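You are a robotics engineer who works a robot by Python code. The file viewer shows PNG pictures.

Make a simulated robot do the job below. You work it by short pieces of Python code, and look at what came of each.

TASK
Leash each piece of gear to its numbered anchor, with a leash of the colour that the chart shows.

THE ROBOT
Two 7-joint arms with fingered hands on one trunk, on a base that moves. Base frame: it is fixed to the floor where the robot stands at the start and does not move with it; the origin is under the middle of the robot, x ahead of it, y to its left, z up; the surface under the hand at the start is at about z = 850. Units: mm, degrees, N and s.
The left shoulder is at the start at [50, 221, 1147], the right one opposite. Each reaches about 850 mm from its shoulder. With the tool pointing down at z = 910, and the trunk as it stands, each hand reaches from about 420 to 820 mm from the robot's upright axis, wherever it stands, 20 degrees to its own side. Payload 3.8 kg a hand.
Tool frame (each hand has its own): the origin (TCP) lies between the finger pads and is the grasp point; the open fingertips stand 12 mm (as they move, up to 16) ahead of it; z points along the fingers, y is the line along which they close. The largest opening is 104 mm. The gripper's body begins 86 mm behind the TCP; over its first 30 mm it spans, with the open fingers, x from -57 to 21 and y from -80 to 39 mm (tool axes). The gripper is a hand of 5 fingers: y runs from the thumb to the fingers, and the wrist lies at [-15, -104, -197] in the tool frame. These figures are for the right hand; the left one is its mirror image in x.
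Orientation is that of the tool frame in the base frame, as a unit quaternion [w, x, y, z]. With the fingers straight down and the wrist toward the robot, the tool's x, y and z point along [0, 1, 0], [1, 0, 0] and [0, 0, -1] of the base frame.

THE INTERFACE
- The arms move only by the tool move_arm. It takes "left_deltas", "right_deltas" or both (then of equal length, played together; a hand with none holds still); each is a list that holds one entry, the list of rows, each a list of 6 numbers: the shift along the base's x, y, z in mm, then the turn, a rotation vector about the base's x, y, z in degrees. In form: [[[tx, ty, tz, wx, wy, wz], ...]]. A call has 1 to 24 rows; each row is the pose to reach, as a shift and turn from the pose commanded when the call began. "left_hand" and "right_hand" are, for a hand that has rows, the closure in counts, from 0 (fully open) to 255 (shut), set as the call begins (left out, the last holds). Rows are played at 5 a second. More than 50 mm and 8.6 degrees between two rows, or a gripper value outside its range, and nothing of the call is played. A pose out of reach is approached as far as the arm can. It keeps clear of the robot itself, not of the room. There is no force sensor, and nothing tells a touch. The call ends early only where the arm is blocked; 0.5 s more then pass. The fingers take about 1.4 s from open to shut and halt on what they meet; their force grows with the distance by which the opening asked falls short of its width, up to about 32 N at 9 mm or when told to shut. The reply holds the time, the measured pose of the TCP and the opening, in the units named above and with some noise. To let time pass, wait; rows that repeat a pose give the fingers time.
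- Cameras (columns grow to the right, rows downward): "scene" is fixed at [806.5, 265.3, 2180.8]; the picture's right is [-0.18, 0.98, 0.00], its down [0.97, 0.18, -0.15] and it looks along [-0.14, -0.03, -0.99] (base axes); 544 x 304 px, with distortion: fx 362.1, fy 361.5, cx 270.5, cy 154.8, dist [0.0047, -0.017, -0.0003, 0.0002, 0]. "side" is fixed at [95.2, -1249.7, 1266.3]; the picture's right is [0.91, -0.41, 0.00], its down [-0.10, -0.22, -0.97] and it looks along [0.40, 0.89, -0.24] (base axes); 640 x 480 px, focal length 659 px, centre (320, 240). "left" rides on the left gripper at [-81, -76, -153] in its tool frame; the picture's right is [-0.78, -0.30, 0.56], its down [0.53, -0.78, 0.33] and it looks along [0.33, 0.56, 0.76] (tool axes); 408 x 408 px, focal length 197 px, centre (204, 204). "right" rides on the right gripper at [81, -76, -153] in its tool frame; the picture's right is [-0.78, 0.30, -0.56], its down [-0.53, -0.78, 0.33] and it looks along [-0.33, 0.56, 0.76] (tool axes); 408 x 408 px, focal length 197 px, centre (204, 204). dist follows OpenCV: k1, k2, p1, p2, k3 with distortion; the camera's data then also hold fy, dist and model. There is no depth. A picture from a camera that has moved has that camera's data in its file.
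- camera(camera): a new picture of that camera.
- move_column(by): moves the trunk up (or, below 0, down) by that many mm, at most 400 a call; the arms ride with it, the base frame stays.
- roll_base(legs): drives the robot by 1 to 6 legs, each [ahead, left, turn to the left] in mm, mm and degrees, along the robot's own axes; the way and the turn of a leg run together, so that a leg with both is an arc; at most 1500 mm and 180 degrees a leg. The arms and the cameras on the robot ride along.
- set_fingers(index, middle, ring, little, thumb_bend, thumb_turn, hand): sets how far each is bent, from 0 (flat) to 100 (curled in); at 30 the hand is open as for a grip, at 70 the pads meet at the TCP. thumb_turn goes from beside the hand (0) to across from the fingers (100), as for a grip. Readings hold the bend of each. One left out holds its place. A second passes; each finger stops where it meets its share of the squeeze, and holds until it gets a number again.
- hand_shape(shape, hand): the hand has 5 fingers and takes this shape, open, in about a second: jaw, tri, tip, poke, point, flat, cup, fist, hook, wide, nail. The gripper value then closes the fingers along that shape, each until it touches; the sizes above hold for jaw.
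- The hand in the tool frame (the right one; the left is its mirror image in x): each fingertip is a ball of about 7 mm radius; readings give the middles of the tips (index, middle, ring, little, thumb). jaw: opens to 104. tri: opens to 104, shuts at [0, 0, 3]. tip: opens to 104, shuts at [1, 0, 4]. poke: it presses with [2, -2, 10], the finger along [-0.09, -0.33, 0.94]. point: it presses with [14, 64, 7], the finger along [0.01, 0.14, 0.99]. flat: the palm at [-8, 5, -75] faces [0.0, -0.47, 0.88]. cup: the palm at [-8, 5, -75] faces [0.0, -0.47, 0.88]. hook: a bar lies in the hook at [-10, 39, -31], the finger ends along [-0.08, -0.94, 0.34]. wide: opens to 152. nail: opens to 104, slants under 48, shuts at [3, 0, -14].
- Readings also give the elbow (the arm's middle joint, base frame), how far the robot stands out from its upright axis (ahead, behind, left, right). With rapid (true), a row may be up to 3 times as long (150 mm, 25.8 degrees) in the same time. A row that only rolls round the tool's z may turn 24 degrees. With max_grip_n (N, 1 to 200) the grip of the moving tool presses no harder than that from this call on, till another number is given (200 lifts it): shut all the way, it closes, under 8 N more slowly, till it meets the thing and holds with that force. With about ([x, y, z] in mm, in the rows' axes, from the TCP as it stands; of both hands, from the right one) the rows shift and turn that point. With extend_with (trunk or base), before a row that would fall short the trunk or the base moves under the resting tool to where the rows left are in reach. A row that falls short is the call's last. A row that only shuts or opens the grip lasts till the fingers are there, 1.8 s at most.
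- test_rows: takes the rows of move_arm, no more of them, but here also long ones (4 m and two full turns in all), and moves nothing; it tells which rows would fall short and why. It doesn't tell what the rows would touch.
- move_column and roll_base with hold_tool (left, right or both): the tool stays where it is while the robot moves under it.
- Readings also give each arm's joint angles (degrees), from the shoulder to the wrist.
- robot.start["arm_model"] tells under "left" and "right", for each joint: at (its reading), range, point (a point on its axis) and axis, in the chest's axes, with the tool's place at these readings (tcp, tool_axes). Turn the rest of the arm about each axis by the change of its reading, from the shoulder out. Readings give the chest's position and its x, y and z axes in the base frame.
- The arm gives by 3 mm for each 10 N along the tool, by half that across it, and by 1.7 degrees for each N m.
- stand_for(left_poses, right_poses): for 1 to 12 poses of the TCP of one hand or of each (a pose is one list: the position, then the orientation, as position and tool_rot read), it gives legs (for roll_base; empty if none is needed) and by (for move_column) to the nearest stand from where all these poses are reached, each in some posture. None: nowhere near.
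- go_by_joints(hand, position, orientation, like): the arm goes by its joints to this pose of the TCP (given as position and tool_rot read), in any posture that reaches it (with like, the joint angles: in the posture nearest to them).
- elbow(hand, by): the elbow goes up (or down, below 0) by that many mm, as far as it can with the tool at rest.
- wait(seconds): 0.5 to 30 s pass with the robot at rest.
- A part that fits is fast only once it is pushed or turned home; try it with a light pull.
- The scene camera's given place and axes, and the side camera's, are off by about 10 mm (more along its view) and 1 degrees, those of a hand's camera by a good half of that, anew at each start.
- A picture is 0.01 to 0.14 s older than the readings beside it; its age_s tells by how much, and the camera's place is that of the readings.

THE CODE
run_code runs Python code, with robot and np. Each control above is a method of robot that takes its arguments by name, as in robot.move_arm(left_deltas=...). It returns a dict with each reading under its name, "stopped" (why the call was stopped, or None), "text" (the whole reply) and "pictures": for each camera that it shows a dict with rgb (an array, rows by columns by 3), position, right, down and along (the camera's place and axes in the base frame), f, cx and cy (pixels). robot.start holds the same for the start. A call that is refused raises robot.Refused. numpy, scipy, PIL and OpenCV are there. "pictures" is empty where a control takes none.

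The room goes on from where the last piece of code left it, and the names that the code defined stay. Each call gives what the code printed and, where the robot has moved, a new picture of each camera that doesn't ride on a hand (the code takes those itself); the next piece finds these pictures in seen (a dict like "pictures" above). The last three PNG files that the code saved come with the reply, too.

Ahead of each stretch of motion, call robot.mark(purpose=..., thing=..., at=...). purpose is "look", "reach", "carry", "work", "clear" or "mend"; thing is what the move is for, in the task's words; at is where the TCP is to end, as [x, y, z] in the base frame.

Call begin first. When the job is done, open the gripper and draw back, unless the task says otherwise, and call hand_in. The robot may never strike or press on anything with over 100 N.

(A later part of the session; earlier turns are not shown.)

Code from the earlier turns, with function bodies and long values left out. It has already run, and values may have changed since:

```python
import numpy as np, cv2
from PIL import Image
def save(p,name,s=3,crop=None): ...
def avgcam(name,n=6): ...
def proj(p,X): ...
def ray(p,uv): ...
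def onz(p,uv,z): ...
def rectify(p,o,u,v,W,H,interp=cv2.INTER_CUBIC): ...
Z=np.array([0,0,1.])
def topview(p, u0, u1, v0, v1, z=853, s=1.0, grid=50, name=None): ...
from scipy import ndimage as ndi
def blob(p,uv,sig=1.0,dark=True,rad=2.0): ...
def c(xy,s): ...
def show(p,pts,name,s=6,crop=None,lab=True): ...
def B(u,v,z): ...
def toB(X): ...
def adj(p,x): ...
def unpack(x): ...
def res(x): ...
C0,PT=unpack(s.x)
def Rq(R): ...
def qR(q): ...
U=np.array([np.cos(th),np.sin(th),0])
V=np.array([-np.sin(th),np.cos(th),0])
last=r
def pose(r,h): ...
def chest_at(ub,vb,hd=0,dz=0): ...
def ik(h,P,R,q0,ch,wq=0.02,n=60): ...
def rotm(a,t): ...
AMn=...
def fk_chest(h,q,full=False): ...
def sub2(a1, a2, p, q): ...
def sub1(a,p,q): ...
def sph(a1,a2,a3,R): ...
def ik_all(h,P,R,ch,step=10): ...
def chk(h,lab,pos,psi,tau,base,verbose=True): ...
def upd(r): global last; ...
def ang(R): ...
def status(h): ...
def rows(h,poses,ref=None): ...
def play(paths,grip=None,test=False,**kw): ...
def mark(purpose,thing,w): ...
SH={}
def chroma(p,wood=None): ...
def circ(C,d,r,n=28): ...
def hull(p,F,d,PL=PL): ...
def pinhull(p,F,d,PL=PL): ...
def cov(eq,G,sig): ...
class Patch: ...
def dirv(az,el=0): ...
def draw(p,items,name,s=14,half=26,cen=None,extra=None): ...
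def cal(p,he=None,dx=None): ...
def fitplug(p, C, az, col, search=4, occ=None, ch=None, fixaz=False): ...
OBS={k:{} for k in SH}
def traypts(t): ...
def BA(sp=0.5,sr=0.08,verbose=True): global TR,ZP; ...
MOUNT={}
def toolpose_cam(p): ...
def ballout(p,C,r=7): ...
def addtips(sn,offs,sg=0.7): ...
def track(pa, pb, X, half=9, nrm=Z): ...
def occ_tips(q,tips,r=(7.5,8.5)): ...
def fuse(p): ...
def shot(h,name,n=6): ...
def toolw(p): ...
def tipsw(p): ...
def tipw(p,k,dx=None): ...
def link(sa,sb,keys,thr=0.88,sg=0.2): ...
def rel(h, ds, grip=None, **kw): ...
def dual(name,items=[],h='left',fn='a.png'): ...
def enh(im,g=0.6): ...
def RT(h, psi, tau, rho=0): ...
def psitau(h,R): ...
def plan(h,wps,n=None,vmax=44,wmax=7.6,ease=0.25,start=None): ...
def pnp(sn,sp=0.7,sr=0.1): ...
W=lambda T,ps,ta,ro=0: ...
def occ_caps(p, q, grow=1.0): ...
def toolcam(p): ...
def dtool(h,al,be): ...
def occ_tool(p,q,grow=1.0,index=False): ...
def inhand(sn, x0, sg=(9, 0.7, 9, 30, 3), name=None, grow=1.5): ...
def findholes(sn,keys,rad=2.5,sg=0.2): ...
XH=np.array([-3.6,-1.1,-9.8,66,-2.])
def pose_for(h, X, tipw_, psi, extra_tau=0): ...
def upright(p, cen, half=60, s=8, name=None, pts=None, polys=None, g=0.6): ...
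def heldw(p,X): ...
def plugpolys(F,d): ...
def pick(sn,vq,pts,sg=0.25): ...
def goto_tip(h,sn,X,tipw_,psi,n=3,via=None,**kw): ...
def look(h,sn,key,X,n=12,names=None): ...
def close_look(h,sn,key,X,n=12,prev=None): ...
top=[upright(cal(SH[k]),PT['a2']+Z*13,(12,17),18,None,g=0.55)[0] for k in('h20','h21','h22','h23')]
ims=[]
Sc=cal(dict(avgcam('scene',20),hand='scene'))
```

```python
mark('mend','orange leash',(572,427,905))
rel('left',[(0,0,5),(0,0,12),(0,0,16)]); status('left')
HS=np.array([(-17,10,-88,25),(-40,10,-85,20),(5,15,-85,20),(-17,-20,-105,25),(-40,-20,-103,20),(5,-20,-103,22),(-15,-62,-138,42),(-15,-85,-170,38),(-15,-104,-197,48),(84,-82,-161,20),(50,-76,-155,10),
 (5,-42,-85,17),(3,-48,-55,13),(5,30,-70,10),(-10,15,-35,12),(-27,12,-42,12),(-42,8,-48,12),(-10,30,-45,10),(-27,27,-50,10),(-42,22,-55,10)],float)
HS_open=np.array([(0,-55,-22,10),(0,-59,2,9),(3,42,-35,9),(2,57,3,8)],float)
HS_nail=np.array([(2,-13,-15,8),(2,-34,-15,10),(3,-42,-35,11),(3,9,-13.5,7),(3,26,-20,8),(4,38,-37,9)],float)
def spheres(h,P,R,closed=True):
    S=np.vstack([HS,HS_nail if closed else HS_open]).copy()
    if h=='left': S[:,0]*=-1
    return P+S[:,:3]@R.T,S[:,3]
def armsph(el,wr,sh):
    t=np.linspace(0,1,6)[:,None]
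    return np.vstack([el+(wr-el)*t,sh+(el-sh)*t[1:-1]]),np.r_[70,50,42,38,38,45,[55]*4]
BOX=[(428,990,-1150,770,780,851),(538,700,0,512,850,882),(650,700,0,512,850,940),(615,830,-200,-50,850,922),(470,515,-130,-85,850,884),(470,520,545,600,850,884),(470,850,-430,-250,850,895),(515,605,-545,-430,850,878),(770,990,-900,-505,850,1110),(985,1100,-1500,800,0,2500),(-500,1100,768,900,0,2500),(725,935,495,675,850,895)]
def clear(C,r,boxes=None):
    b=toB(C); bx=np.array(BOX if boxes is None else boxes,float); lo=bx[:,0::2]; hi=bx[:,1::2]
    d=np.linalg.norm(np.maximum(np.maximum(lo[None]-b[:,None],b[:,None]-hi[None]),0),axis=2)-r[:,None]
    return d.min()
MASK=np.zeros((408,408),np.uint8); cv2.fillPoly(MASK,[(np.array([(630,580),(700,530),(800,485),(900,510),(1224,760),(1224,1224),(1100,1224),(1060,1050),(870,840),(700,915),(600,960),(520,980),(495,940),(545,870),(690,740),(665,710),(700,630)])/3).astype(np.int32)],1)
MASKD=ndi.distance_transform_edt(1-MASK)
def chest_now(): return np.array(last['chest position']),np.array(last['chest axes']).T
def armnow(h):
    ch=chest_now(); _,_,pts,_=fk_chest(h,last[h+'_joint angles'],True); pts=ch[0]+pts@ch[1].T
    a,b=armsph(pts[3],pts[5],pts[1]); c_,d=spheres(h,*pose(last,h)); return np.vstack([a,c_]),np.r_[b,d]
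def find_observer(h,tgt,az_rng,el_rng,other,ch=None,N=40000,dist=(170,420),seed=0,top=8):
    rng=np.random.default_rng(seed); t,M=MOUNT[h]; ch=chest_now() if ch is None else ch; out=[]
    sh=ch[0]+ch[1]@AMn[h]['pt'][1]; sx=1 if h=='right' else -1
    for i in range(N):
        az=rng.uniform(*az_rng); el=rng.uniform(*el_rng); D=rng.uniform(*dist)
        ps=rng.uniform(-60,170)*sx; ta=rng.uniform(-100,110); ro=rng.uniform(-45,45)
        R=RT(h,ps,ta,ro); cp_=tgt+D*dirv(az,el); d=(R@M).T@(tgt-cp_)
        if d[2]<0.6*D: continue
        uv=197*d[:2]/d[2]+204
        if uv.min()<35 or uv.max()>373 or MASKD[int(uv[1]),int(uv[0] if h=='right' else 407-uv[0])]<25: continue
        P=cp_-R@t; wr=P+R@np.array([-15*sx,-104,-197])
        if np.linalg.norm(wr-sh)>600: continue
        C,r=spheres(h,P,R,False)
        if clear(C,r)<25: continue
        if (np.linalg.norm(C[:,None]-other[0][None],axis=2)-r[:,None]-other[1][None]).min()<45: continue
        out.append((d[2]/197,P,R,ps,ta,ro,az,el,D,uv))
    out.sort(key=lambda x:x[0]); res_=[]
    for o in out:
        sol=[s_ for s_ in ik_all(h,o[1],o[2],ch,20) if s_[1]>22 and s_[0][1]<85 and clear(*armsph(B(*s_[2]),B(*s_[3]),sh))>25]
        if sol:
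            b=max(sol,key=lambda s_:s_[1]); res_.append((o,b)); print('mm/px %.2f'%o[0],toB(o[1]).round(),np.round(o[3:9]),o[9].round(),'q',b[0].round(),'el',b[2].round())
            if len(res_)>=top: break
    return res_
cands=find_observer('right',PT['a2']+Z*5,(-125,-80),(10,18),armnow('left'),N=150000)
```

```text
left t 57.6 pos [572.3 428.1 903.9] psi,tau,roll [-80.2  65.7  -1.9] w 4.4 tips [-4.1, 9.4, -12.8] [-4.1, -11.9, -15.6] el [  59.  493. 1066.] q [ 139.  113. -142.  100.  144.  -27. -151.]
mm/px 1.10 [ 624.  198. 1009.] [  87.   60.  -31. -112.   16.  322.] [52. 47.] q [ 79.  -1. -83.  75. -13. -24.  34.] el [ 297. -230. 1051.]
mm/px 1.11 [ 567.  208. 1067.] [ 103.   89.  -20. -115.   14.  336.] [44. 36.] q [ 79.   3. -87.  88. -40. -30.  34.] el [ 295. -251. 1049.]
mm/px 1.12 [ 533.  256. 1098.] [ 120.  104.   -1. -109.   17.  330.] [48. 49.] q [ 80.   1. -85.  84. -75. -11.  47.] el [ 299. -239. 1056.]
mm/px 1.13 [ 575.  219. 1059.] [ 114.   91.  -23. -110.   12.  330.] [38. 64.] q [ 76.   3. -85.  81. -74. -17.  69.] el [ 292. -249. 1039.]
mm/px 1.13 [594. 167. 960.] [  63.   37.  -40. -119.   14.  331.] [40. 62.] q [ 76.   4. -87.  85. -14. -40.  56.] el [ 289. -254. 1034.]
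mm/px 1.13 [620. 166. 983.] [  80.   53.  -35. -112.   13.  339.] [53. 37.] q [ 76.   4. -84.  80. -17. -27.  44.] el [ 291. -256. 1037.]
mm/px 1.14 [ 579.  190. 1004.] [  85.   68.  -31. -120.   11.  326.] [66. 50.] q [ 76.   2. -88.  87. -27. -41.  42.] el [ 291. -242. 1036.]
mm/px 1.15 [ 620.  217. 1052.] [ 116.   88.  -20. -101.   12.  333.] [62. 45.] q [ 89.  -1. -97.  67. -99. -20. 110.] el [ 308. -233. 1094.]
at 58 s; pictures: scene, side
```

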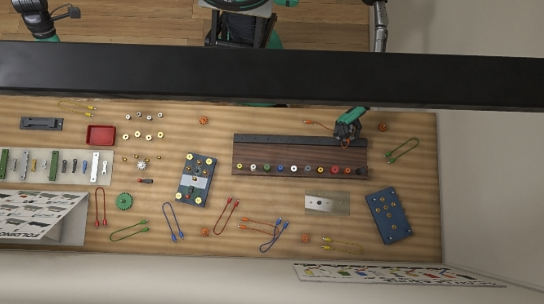

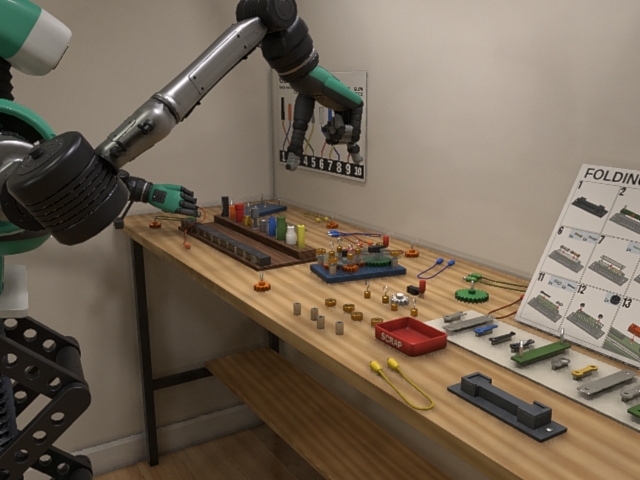

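```python
def gbj(h,w,like):
    return upd(robot.go_by_joints(hand=h,position=[float(x) for x in B(*w[:3])],orientation=[float(x) for x in Rq(RT(h,*w[3:]))],like=[float(x) for x in like]))
def bestq(h,w,ch=None,sg=-1,elz=None):
    ch=chest_now() if ch is None else ch
    sol=[s_ for s_ in ik_all(h,B(*w[:3]),RT(h,*w[3:]),ch,6) if s_[0][1]<85 and np.sign(s_[0][5])==sg and s_[0][0]>-30]
    if not sol: return None
    return max(sol,key=lambda s_:min(s_[1],35)-0.03*abs(s_[2][2]-(elz or 1030)))
obsw=(618,166,990,80,53,-33); mid_=(560,-40,1110,62,38,-20)
b=bestq('right',mid_); print(b)
mark('look','pin of the orange leash at anchor 2',obsw)
gbj('right',mid_,b[0]); status('right')
pa=plan('right',[obsw],n=8)
if play({'right':pa},test=True):
    play({'right':pa}); status('right'); status('left')
    p=shot('right','r1',16); save(p,'a.png',3); shot('left','h25',16)
    q=cal(p); F,d=heldw(SH['h25'],XH)
    upright(q,PT['a2']+Z*15,(45,35),14,'b.png',{k:PT[k] for k in('a1','a2','a3')},plugpolys(F,d));
```

```text
(array([ 70.21,  22.78, -45.59, 112.6 ,  38.69, -69.73,  -8.96]), np.float64(31.399157083171474), array([ 258.55, -354.06, 1032.96]), array([ 390.77, -124.95, 1229.04]))
right t 61.6 pos [ 560.3  -40.3 1109.8] psi,tau,roll [ 61.8  38.2 -20.1] w 104.2 tips [0.1, 57.9, 2.0] [-0.2, -59.7, 2.7] el [ 252. -397. 1110.] q [ 88.  34. -65. 113.  45. -58.   6.]
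8 rows: every row is in reach
right t 64.4 pos [617.3 166.8 991.3] psi,tau,roll [ 80.1  52.5 -32.7] w 104.2 tips [0.1, 57.9, 2.0] [-0.2, -59.7, 2.7] el [ 275. -248. 1004.] q [ 67.   2. -72.  82.  -2. -27.  15.]
left t 64.4 pos [572.1 428.1 903.8] psi,tau,roll [-80.2  65.7  -1.9] w 4.4 tips [-4.1, 9.4, -12.8] [-4.1, -11.9, -15.6] el [  59.  493. 1066.] q [ 139.  113. -143.  100.  144.  -27. -152.]
at 64 s; pictures: scene, side, a.png, b.png
```

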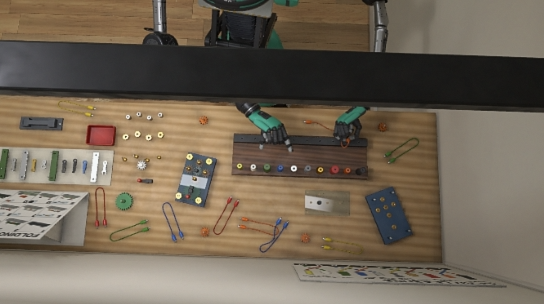

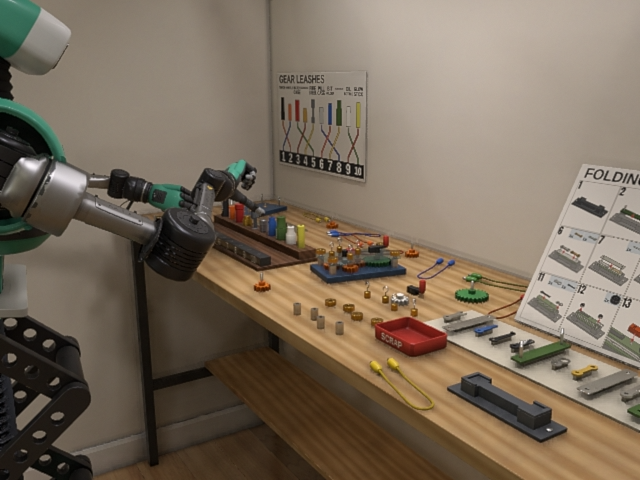

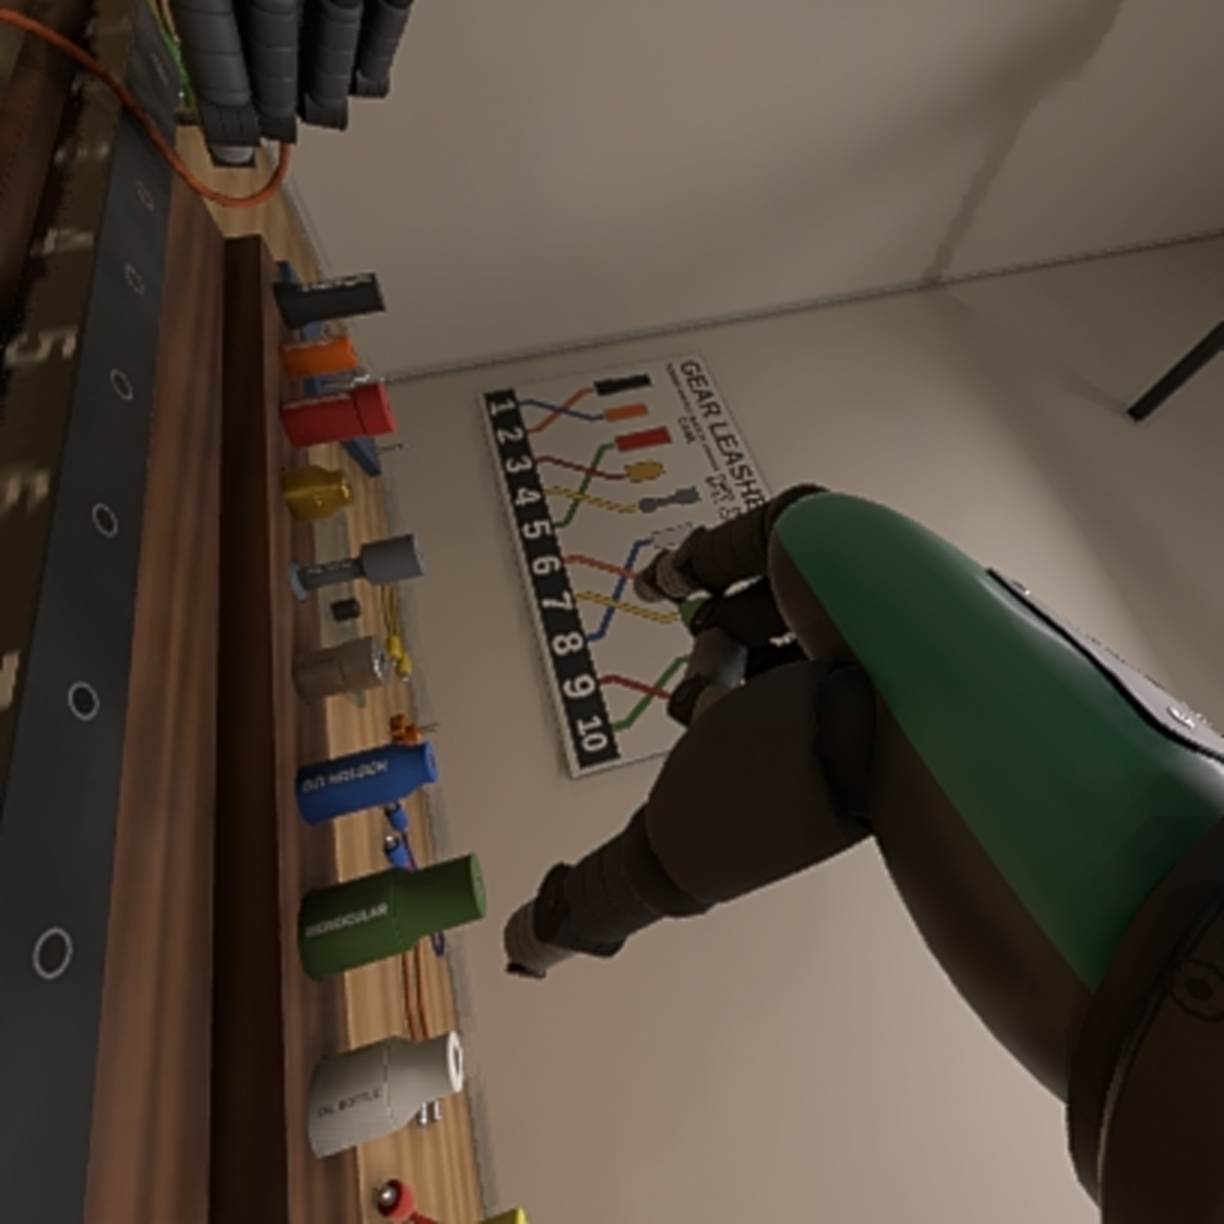

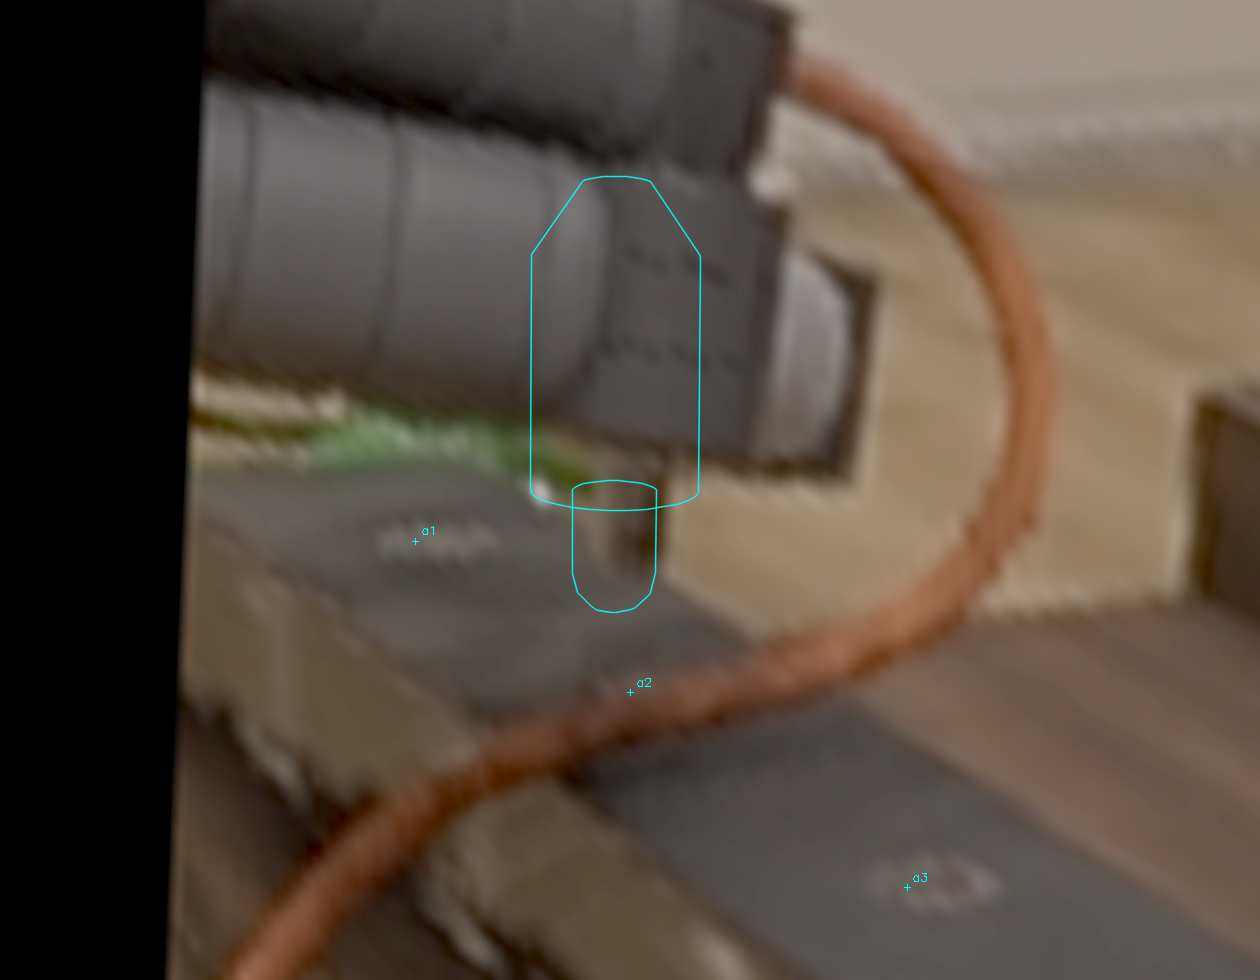

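```python
def ringfit(p,X,rr=3.5,search=2.5,z=None):
    # bright ring on a level top: best centre by correlation on a rectified patch
    s_=5; H=10; im=rectify(p,X-U*H-V*H,V/s_,U/s_,2*H*s_+1,2*H*s_+1).astype(np.float32).mean(2)
    yy,xx=np.mgrid[-H*s_:H*s_+1,-H*s_:H*s_+1]/s_
    n_=int(6.5*s_); r_=np.hypot(xx,yy)[H*s_-n_:H*s_+n_+1,H*s_-n_:H*s_+n_+1]
    T=np.exp(-(r_-rr)**2/2/0.8**2).astype(np.float32)
    m=cv2.matchTemplate(im,T,cv2.TM_CCOEFF_NORMED); j,i=np.unravel_index(m.argmax(),m.shape); k=(m.shape[0]-1)/2
    return proj(p,X+V*(i-k)/s_+U*(j-k)/s_),m.max()
q=cal(SH['r1']); OBS['r1']={}
for k in 'a3 a4 a5 a6 a7 a8'.split():
    uv,sc=ringfit(q,PT[k]); print(k,(uv-proj(q,PT[k])).round(2),round(sc,2)); OBS['r1'][k]=(uv,0.25)
im,vq=upright(q,(PT['g4']+PT['g5'])/2,(135,45),6.5,'a.png',{k:PT[k] for k in PT if k[0]=='g' and k[1].isdigit()})
im,vq2=upright(q,PT['g8'],(100,40),8,'b.png',{k:PT[k] for k in PT if k[0]=='g' and k[1].isdigit()})
ql=cal(SH['h25']); F,d=heldw(SH['h25'],XH)
upright(ql,PT['a2']+Z*15,(75,40),11,'c.png',{k:PT[k] for k in 'a1 a2 a3 g1 g2 g3 g4 g5'.split()},plugpolys(F,d));
```

```text
a3 [1.32 1.96] 0.78
a4 [1.48 2.02] 0.87
a5 [1.72 1.9 ] 0.9
a6 [2.   1.83] 0.9
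a7 [2.65 1.71] 0.79
a8 [3.26 1.44] 0.78
at 64 s; pictures: a.png, b.png, c.png
```

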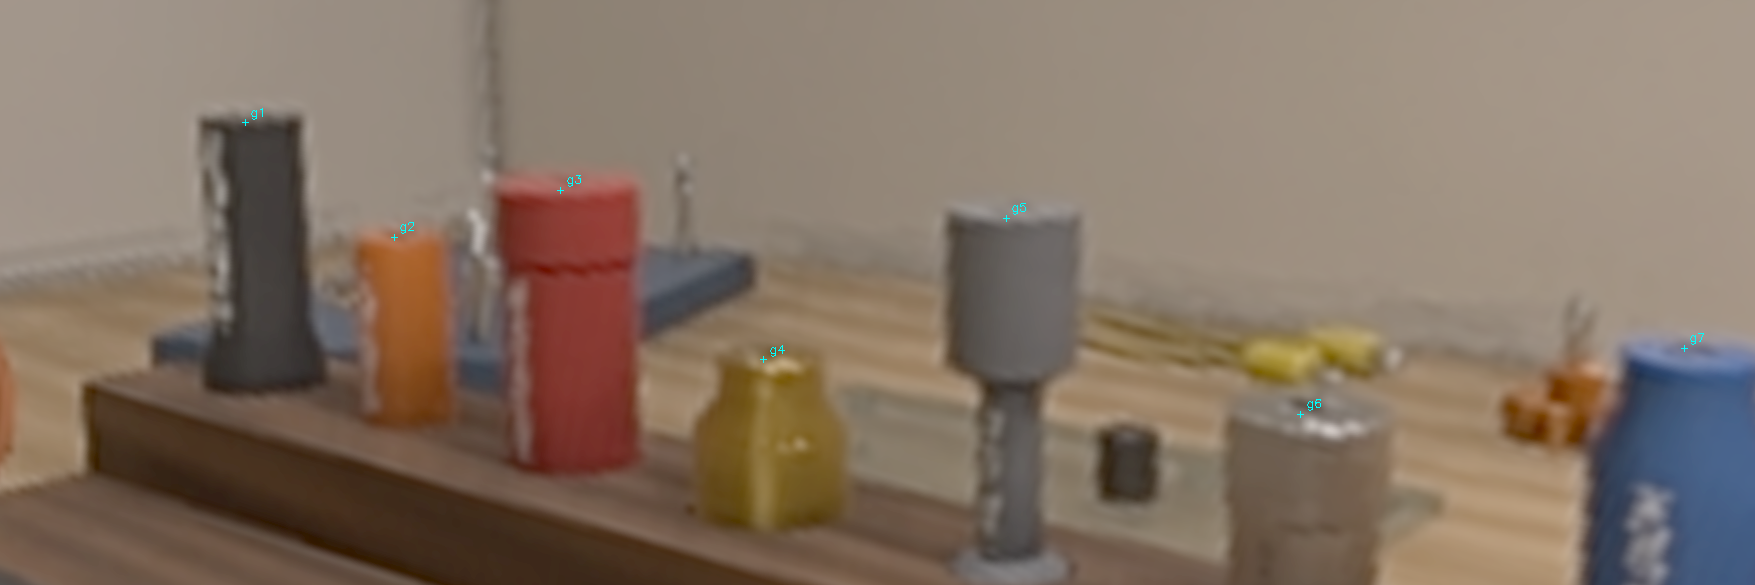

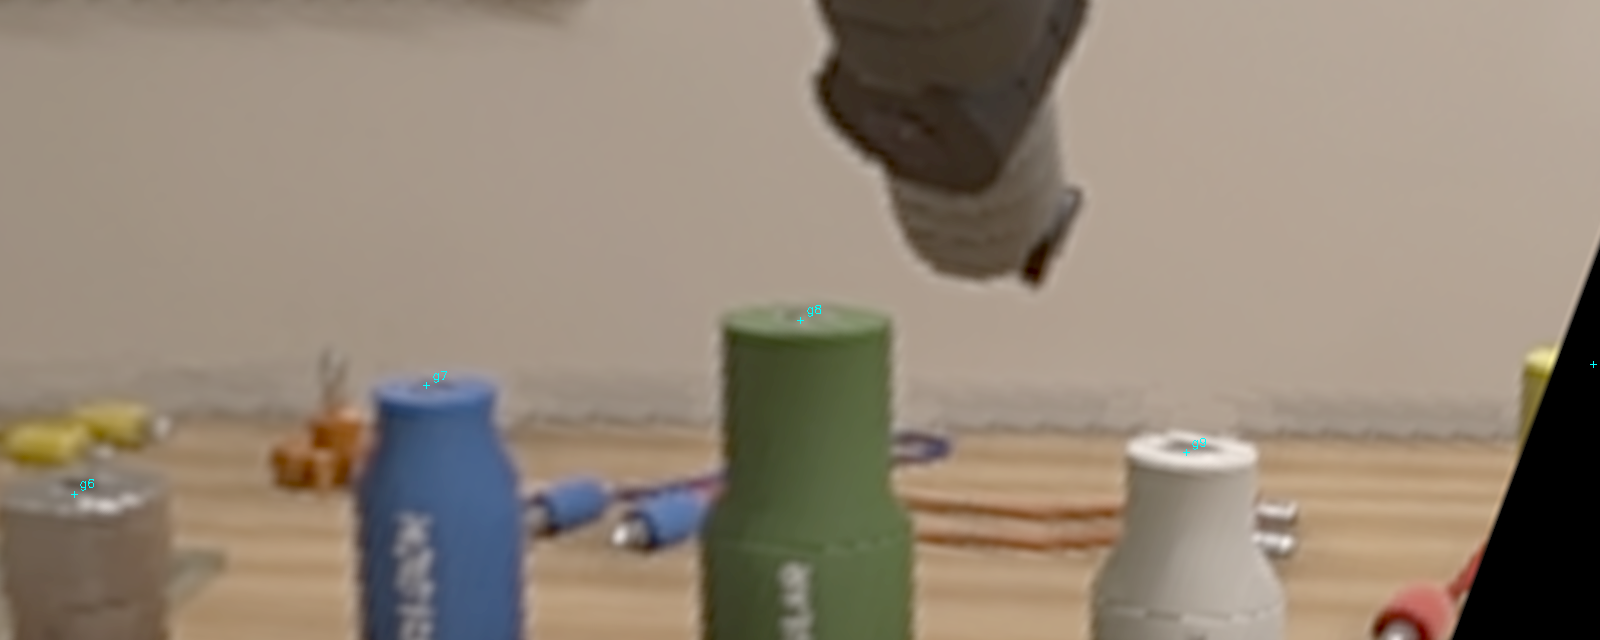

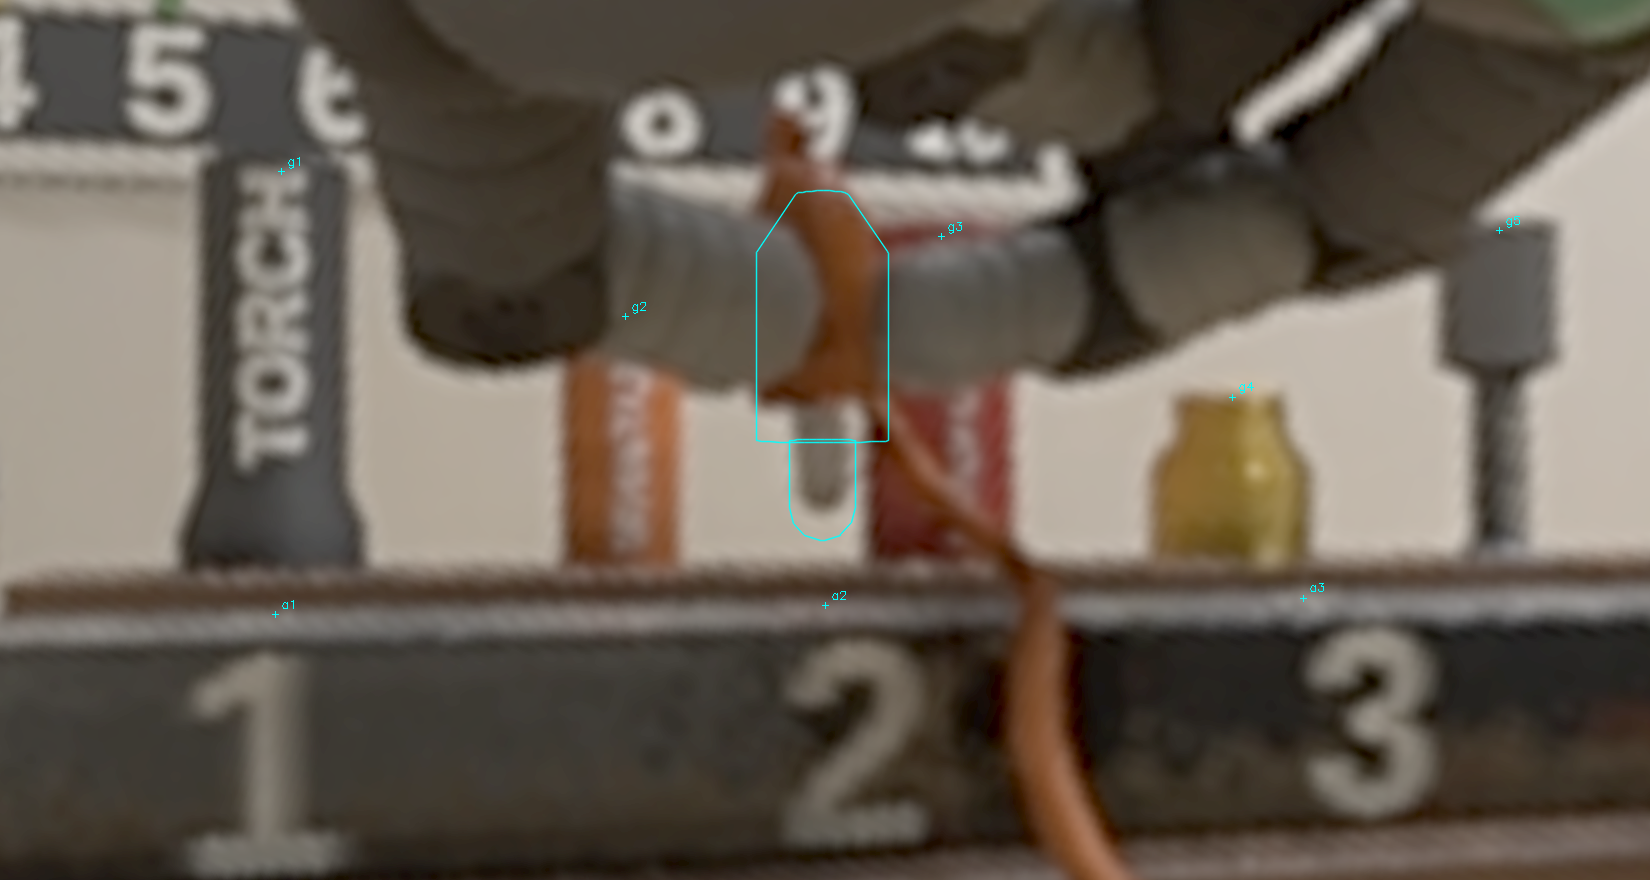

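```python
pick('r1',vq,dict(g1=(252,117),g2=(402,233),g3=(567,185),g4=(770,356),g5=(1014,214),g6=(1309,410)))
pick('r1',vq2,dict(g7=(435,385),g8=(806,320),g9=(1192,449)))
_,vq3=upright(ql,PT['a2']+Z*15,(75,40),11); _,vq4=upright(q,PT['a2']+Z*15,(45,35),14)
tipL=proj(ql,vq3['position']+100*ray(vq3,(822,512))); tipR=proj(q,vq4['position']+100*ray(vq4,(636,585)))
pick('r1',vq4,dict(a1=(438,541)),0.3)
pick('h25',vq3,dict(g1=(275,168),g4=(1229,396),g5=(1500,227)))
BA(0.6,0.07)
def tri(views):
    A=np.zeros((3,3)); b=np.zeros(3)
    for p_,uv in views:
        d_=ray(p_,uv); M=np.eye(3)-np.outer(d_,d_); A+=M; b+=M@p_['position']
    X=np.linalg.solve(A,b); return X,[(proj(p_,X)-uv).round(2) for p_,uv in views]
X,e=tri([(cal(SH['h25']),tipL),(cal(SH['r1']),tipR)]); print(toB(X-PT['a2']),e)
P,R=toolw(SH['h25']); print('tip in tool',R.T@(X-P),'model',XH[:3]+18*dtool('left',*XH[3:]))
i0=upright(cal(SH['r1']),X+Z*5,(12,14),30,None,{'tip':X,'a2':PT['a2']},g=0.55)[0]; i1=upright(cal(SH['h25']),X+Z*5,(12,14),30,None,{'tip':X,'a2':PT['a2']},g=0.55)[0]
Image.fromarray(np.hstack([i1,i0])).save('a.png')
```

```text
left [-0.59  0.83 -1.97  0.05  0.06  0.45] +- [0.5  0.52 0.59 0.09 0.08 0.07]
right [1.21 2.32 4.63 0.34 0.24 0.16] +- [0.61 0.62 0.68 0.08 0.09 0.07]
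scene [ -6.57  -2.18 -12.     0.72   0.63   0.38] +- [4.25 5.43 1.86 0.24 0.18 0.07]
side [ 1.09 -0.16 -1.95 -0.17 -0.35  0.21] +- [2.04 2.04 3.72 0.07 0.08 0.1 ]
tray [562.53 258.76] 7.81 [ 48.09 110.18 880.66 935.43 916.31 929.53 905.62 933.53 911.79 926.79 936.11 920.36 932.41] sd [0.48 0.37 0.   0.05 0.21 0.48] ZP 856.93 +- 0.79 rms 0.546143709822435
s0_scene None rms 0.21 {'oB1': [0.2, -0.8]}
s0_side None rms 0.22 {}
s0_left [ 0.23  0.17 -0.36 -0.01  0.01  0.05] rms 0.21 {}
s0_right [ 0.12 -0.43 -0.27 -0.05 -0.    0.03] rms 0.20 {'gB1': [0.0, -0.7]}
h1 [-0.17  0.04  0.15  0.03  0.    0.08] rms 0.15 {}
h1r [-0.21 -0.21 -0.08  0.02  0.01 -0.04] rms 0.18 {}
h2 [-0.28  0.19  0.87 -0.01 -0.04 -0.02] rms 0.04 {}
h3 [-0.06 -0.08 -0.64 -0.04  0.03  0.02] rms 0.03 {}
h17 [-0.   -0.4   0.31 -0.01 -0.   -0.07] rms 0.10 {}
h18 [-0.02  0.36 -0.06  0.06 -0.04  0.01] rms 0.18 {}
r1 [-0.77  0.24 -0.07  0.    0.01  0.02] rms 0.13 {}
h25 [ 0.34 -0.25 -0.02  0.01  0.01 -0.  ] rms 0.13 {}
[-1.28  0.01  8.05] [array([ 0.25, -0.17]), array([ 0.26, -0.03])]
tip in tool [-18.01  -1.59  -3.71] model [-20.03  -1.73  -2.48]
at 64 s; pictures: a.png
```

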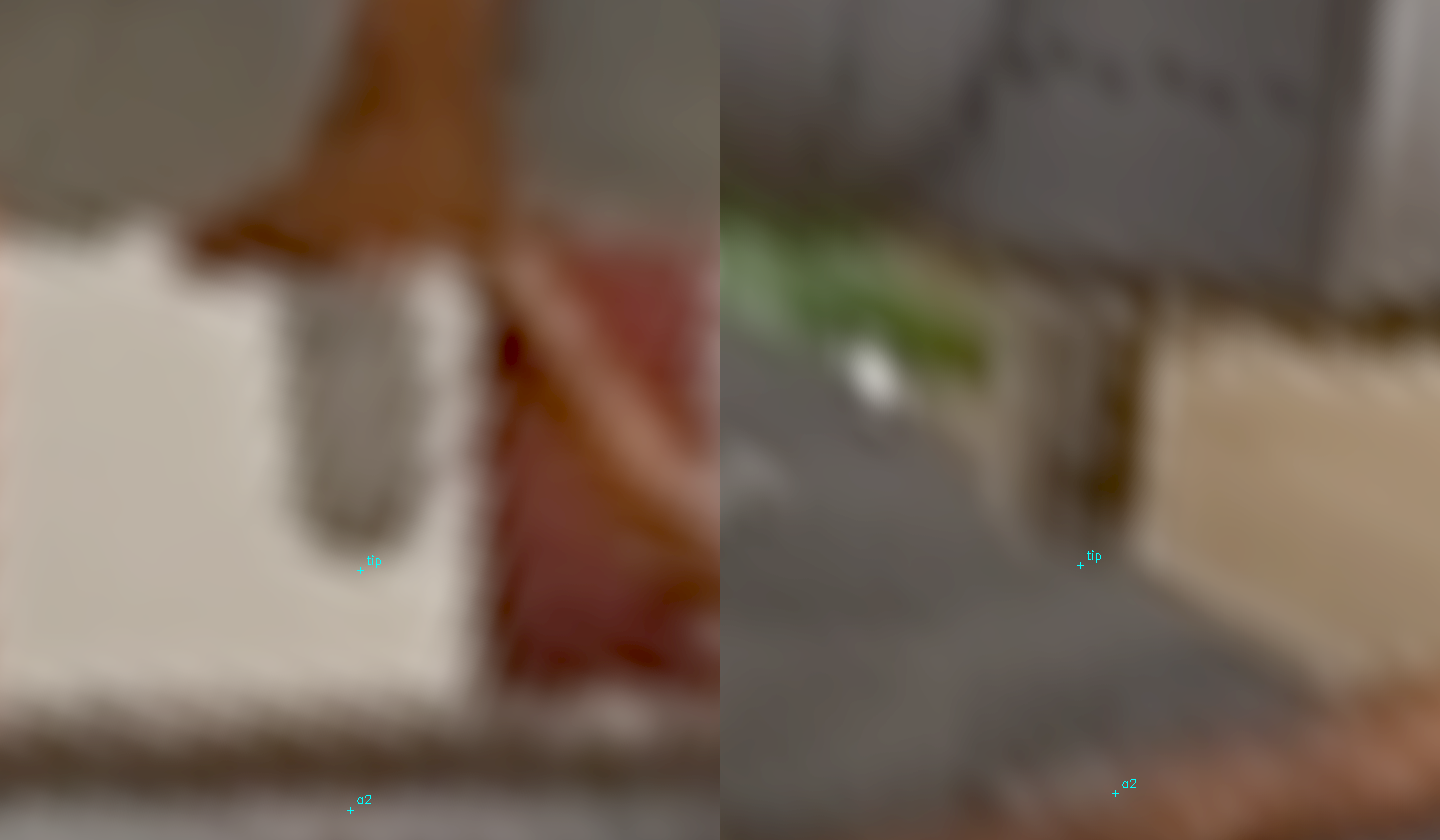

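```python
def two_look(sn,key,n=10,fn='a.png',hs=('left','right'),hw=(22,20),s_=16):
    ims=[]
    for h in hs:
        p=shot(h,sn+h[0],n); ims.append(upright(cal(p),PT[key]+Z*10,hw,s_,None,{key:PT[key]},g=0.6)[0])
    Image.fromarray(np.hstack(ims)).save(fn)
mark('work','orange leash into anchor 2',(573,428,884))
rel('left',[(1.2,-0.3,-4),(1.2,-0.3,-8),(1.2,-0.3,-11),(1.2,-0.3,-14),(1.2,-0.3,-16)]); status('left')
two_look('h26','a2')
```

```text
left t 65.8 pos [573.8 426.6 890.4] psi,tau,roll [-80.3  65.8  -2. ] w 4.3 tips [-4.1, 9.4, -12.8] [-1.8, -12.0, -15.9] el [  69.  494. 1067.] q [ 140.  112. -146.   98.  151.  -26. -158.]
at 66 s; pictures: scene, side, a.png
```

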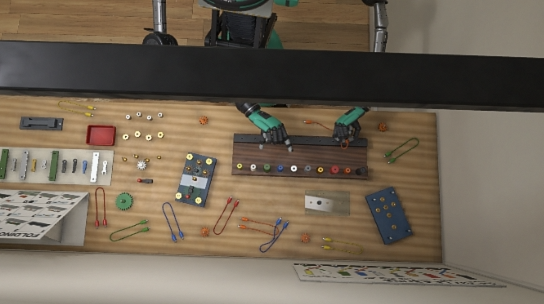

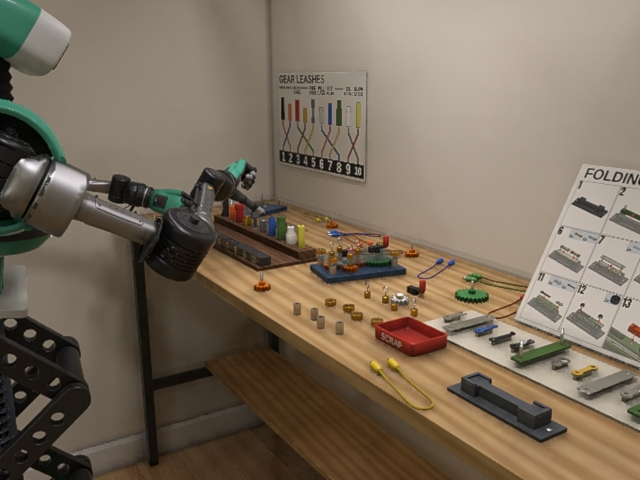

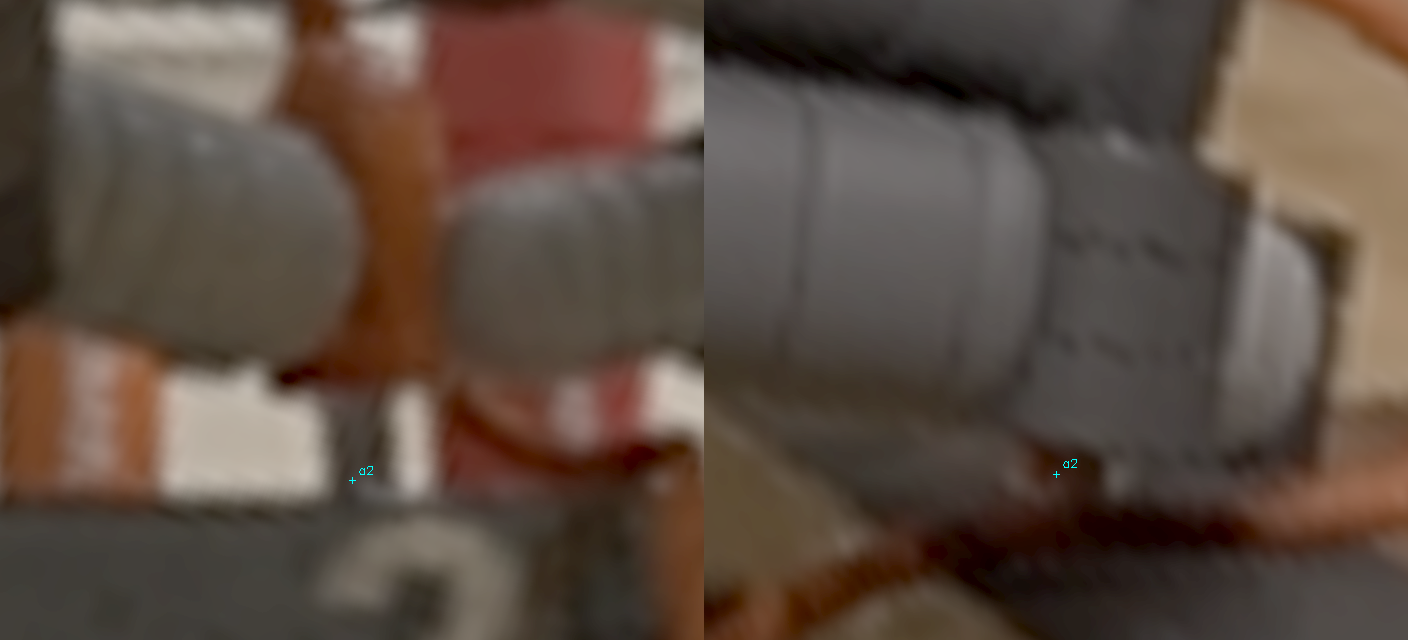

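```python
rel('left',[(0,0.3,-1),(0,0.3,-2.5),(0,0.3,-2.5)],grip=255,max_grip_n=20); status('left')
two_look('h27','a2')
```

```text
left t 66.5 pos [575.8 427.1 889.6] psi,tau,roll [-80.3  65.8  -1.8] w 4.3 tips [-4.1, 9.4, -12.8] [-1.8, -12.0, -15.9] el [  73.  497. 1069.] q [ 138.  110. -145.   98.  154.  -26. -160.]
at 67 s; pictures: scene, side, a.png
```

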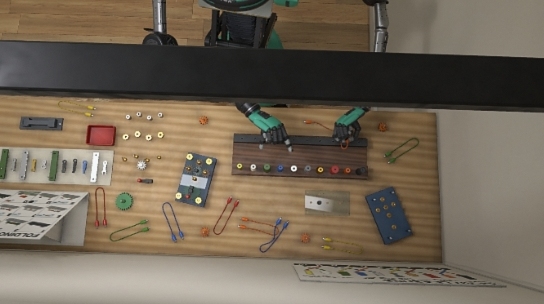

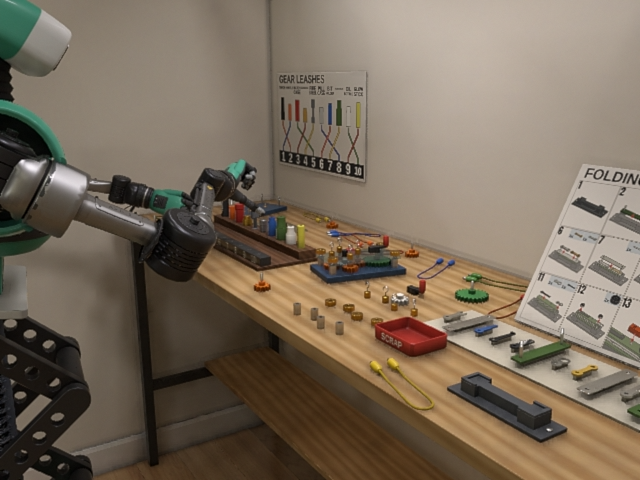

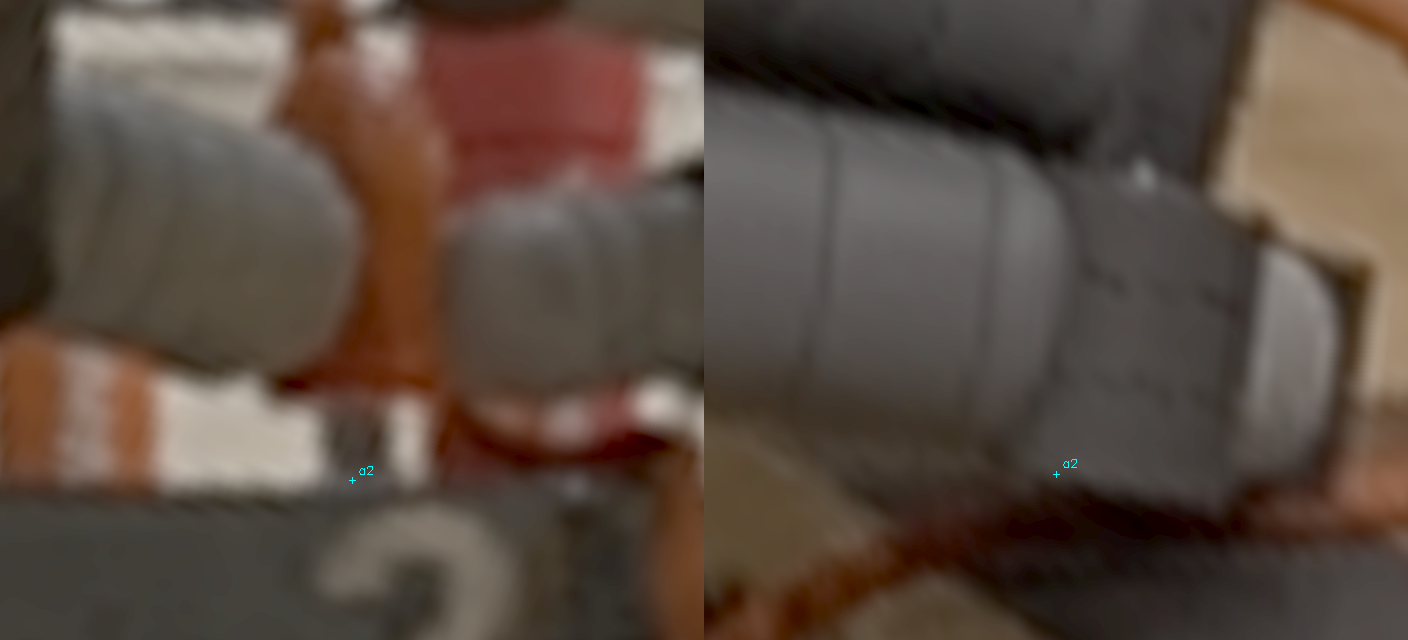

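```python
rel('left',[(0,0,2),(0,0,4.2),(0,0,4.2)]); status('left')
two_look('h28','a2')
r=robot.test_rows(left_deltas=[[[0,0,-5,0,0,0],[0,0,-15,0,0,0]]]); print(r['text'])
```

```text
left t 67.5 pos [575.7 427.2 889.7] psi,tau,roll [-80.2  65.8  -1.9] w 4.3 tips [-4.1, 9.4, -12.8] [-1.8, -12.0, -15.9] el [  71.  497. 1066.] q [ 141.  112. -147.   98.  150.  -26. -158.]
every row is in reach
left fingertips at the last pose, as now bent (base frame): [[499.0, 490.0, 876.0], [461.0, 490.0, 907.0], [461.0, 492.0, 924.0], [461.0, 494.0, 937.0], [492.0, 509.0, 878.0]]
at 68 s; pictures: scene, side, a.png
```

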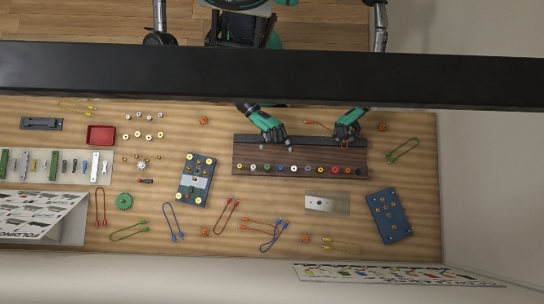

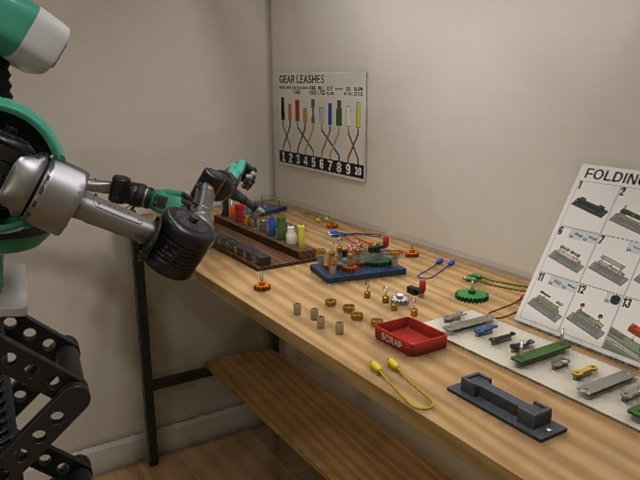

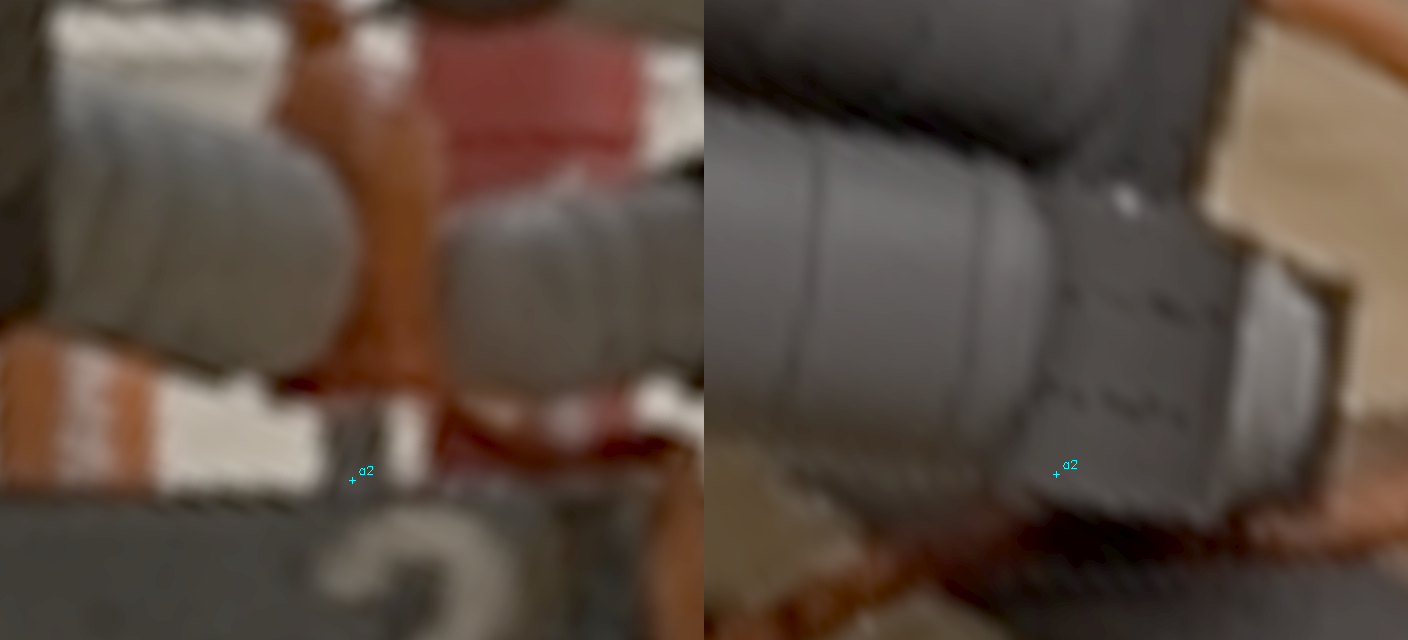

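```python
upd(robot.elbow(hand='left',by=70)); status('left')
two_look('h29','a2',fn='b.png')
rel('left',[(-1,0,0),(-1.6,0,0)]); status('left')
two_look('h30','a2')
```

```text
left t 68.5 pos [575.5 427.2 889.8] psi,tau,roll [-80.2  65.9  -1.7] w 3.8 tips [-4.1, 9.4, -12.8] [-1.8, -12.0, -15.9] el [  72.  498. 1082.] q [ 134.  108. -144.   98.  160.  -25. -166.]
left t 69.0 pos [575.3 427.2 889.8] psi,tau,roll [-80.2  65.8  -1.9] w 3.7 tips [-4.1, 9.4, -12.8] [-1.8, -12.0, -15.9] el [  70.  497. 1078.] q [ 136.  109. -144.   98.  158.  -25. -163.]
at 69 s; pictures: scene, side, b.png, a.png
```

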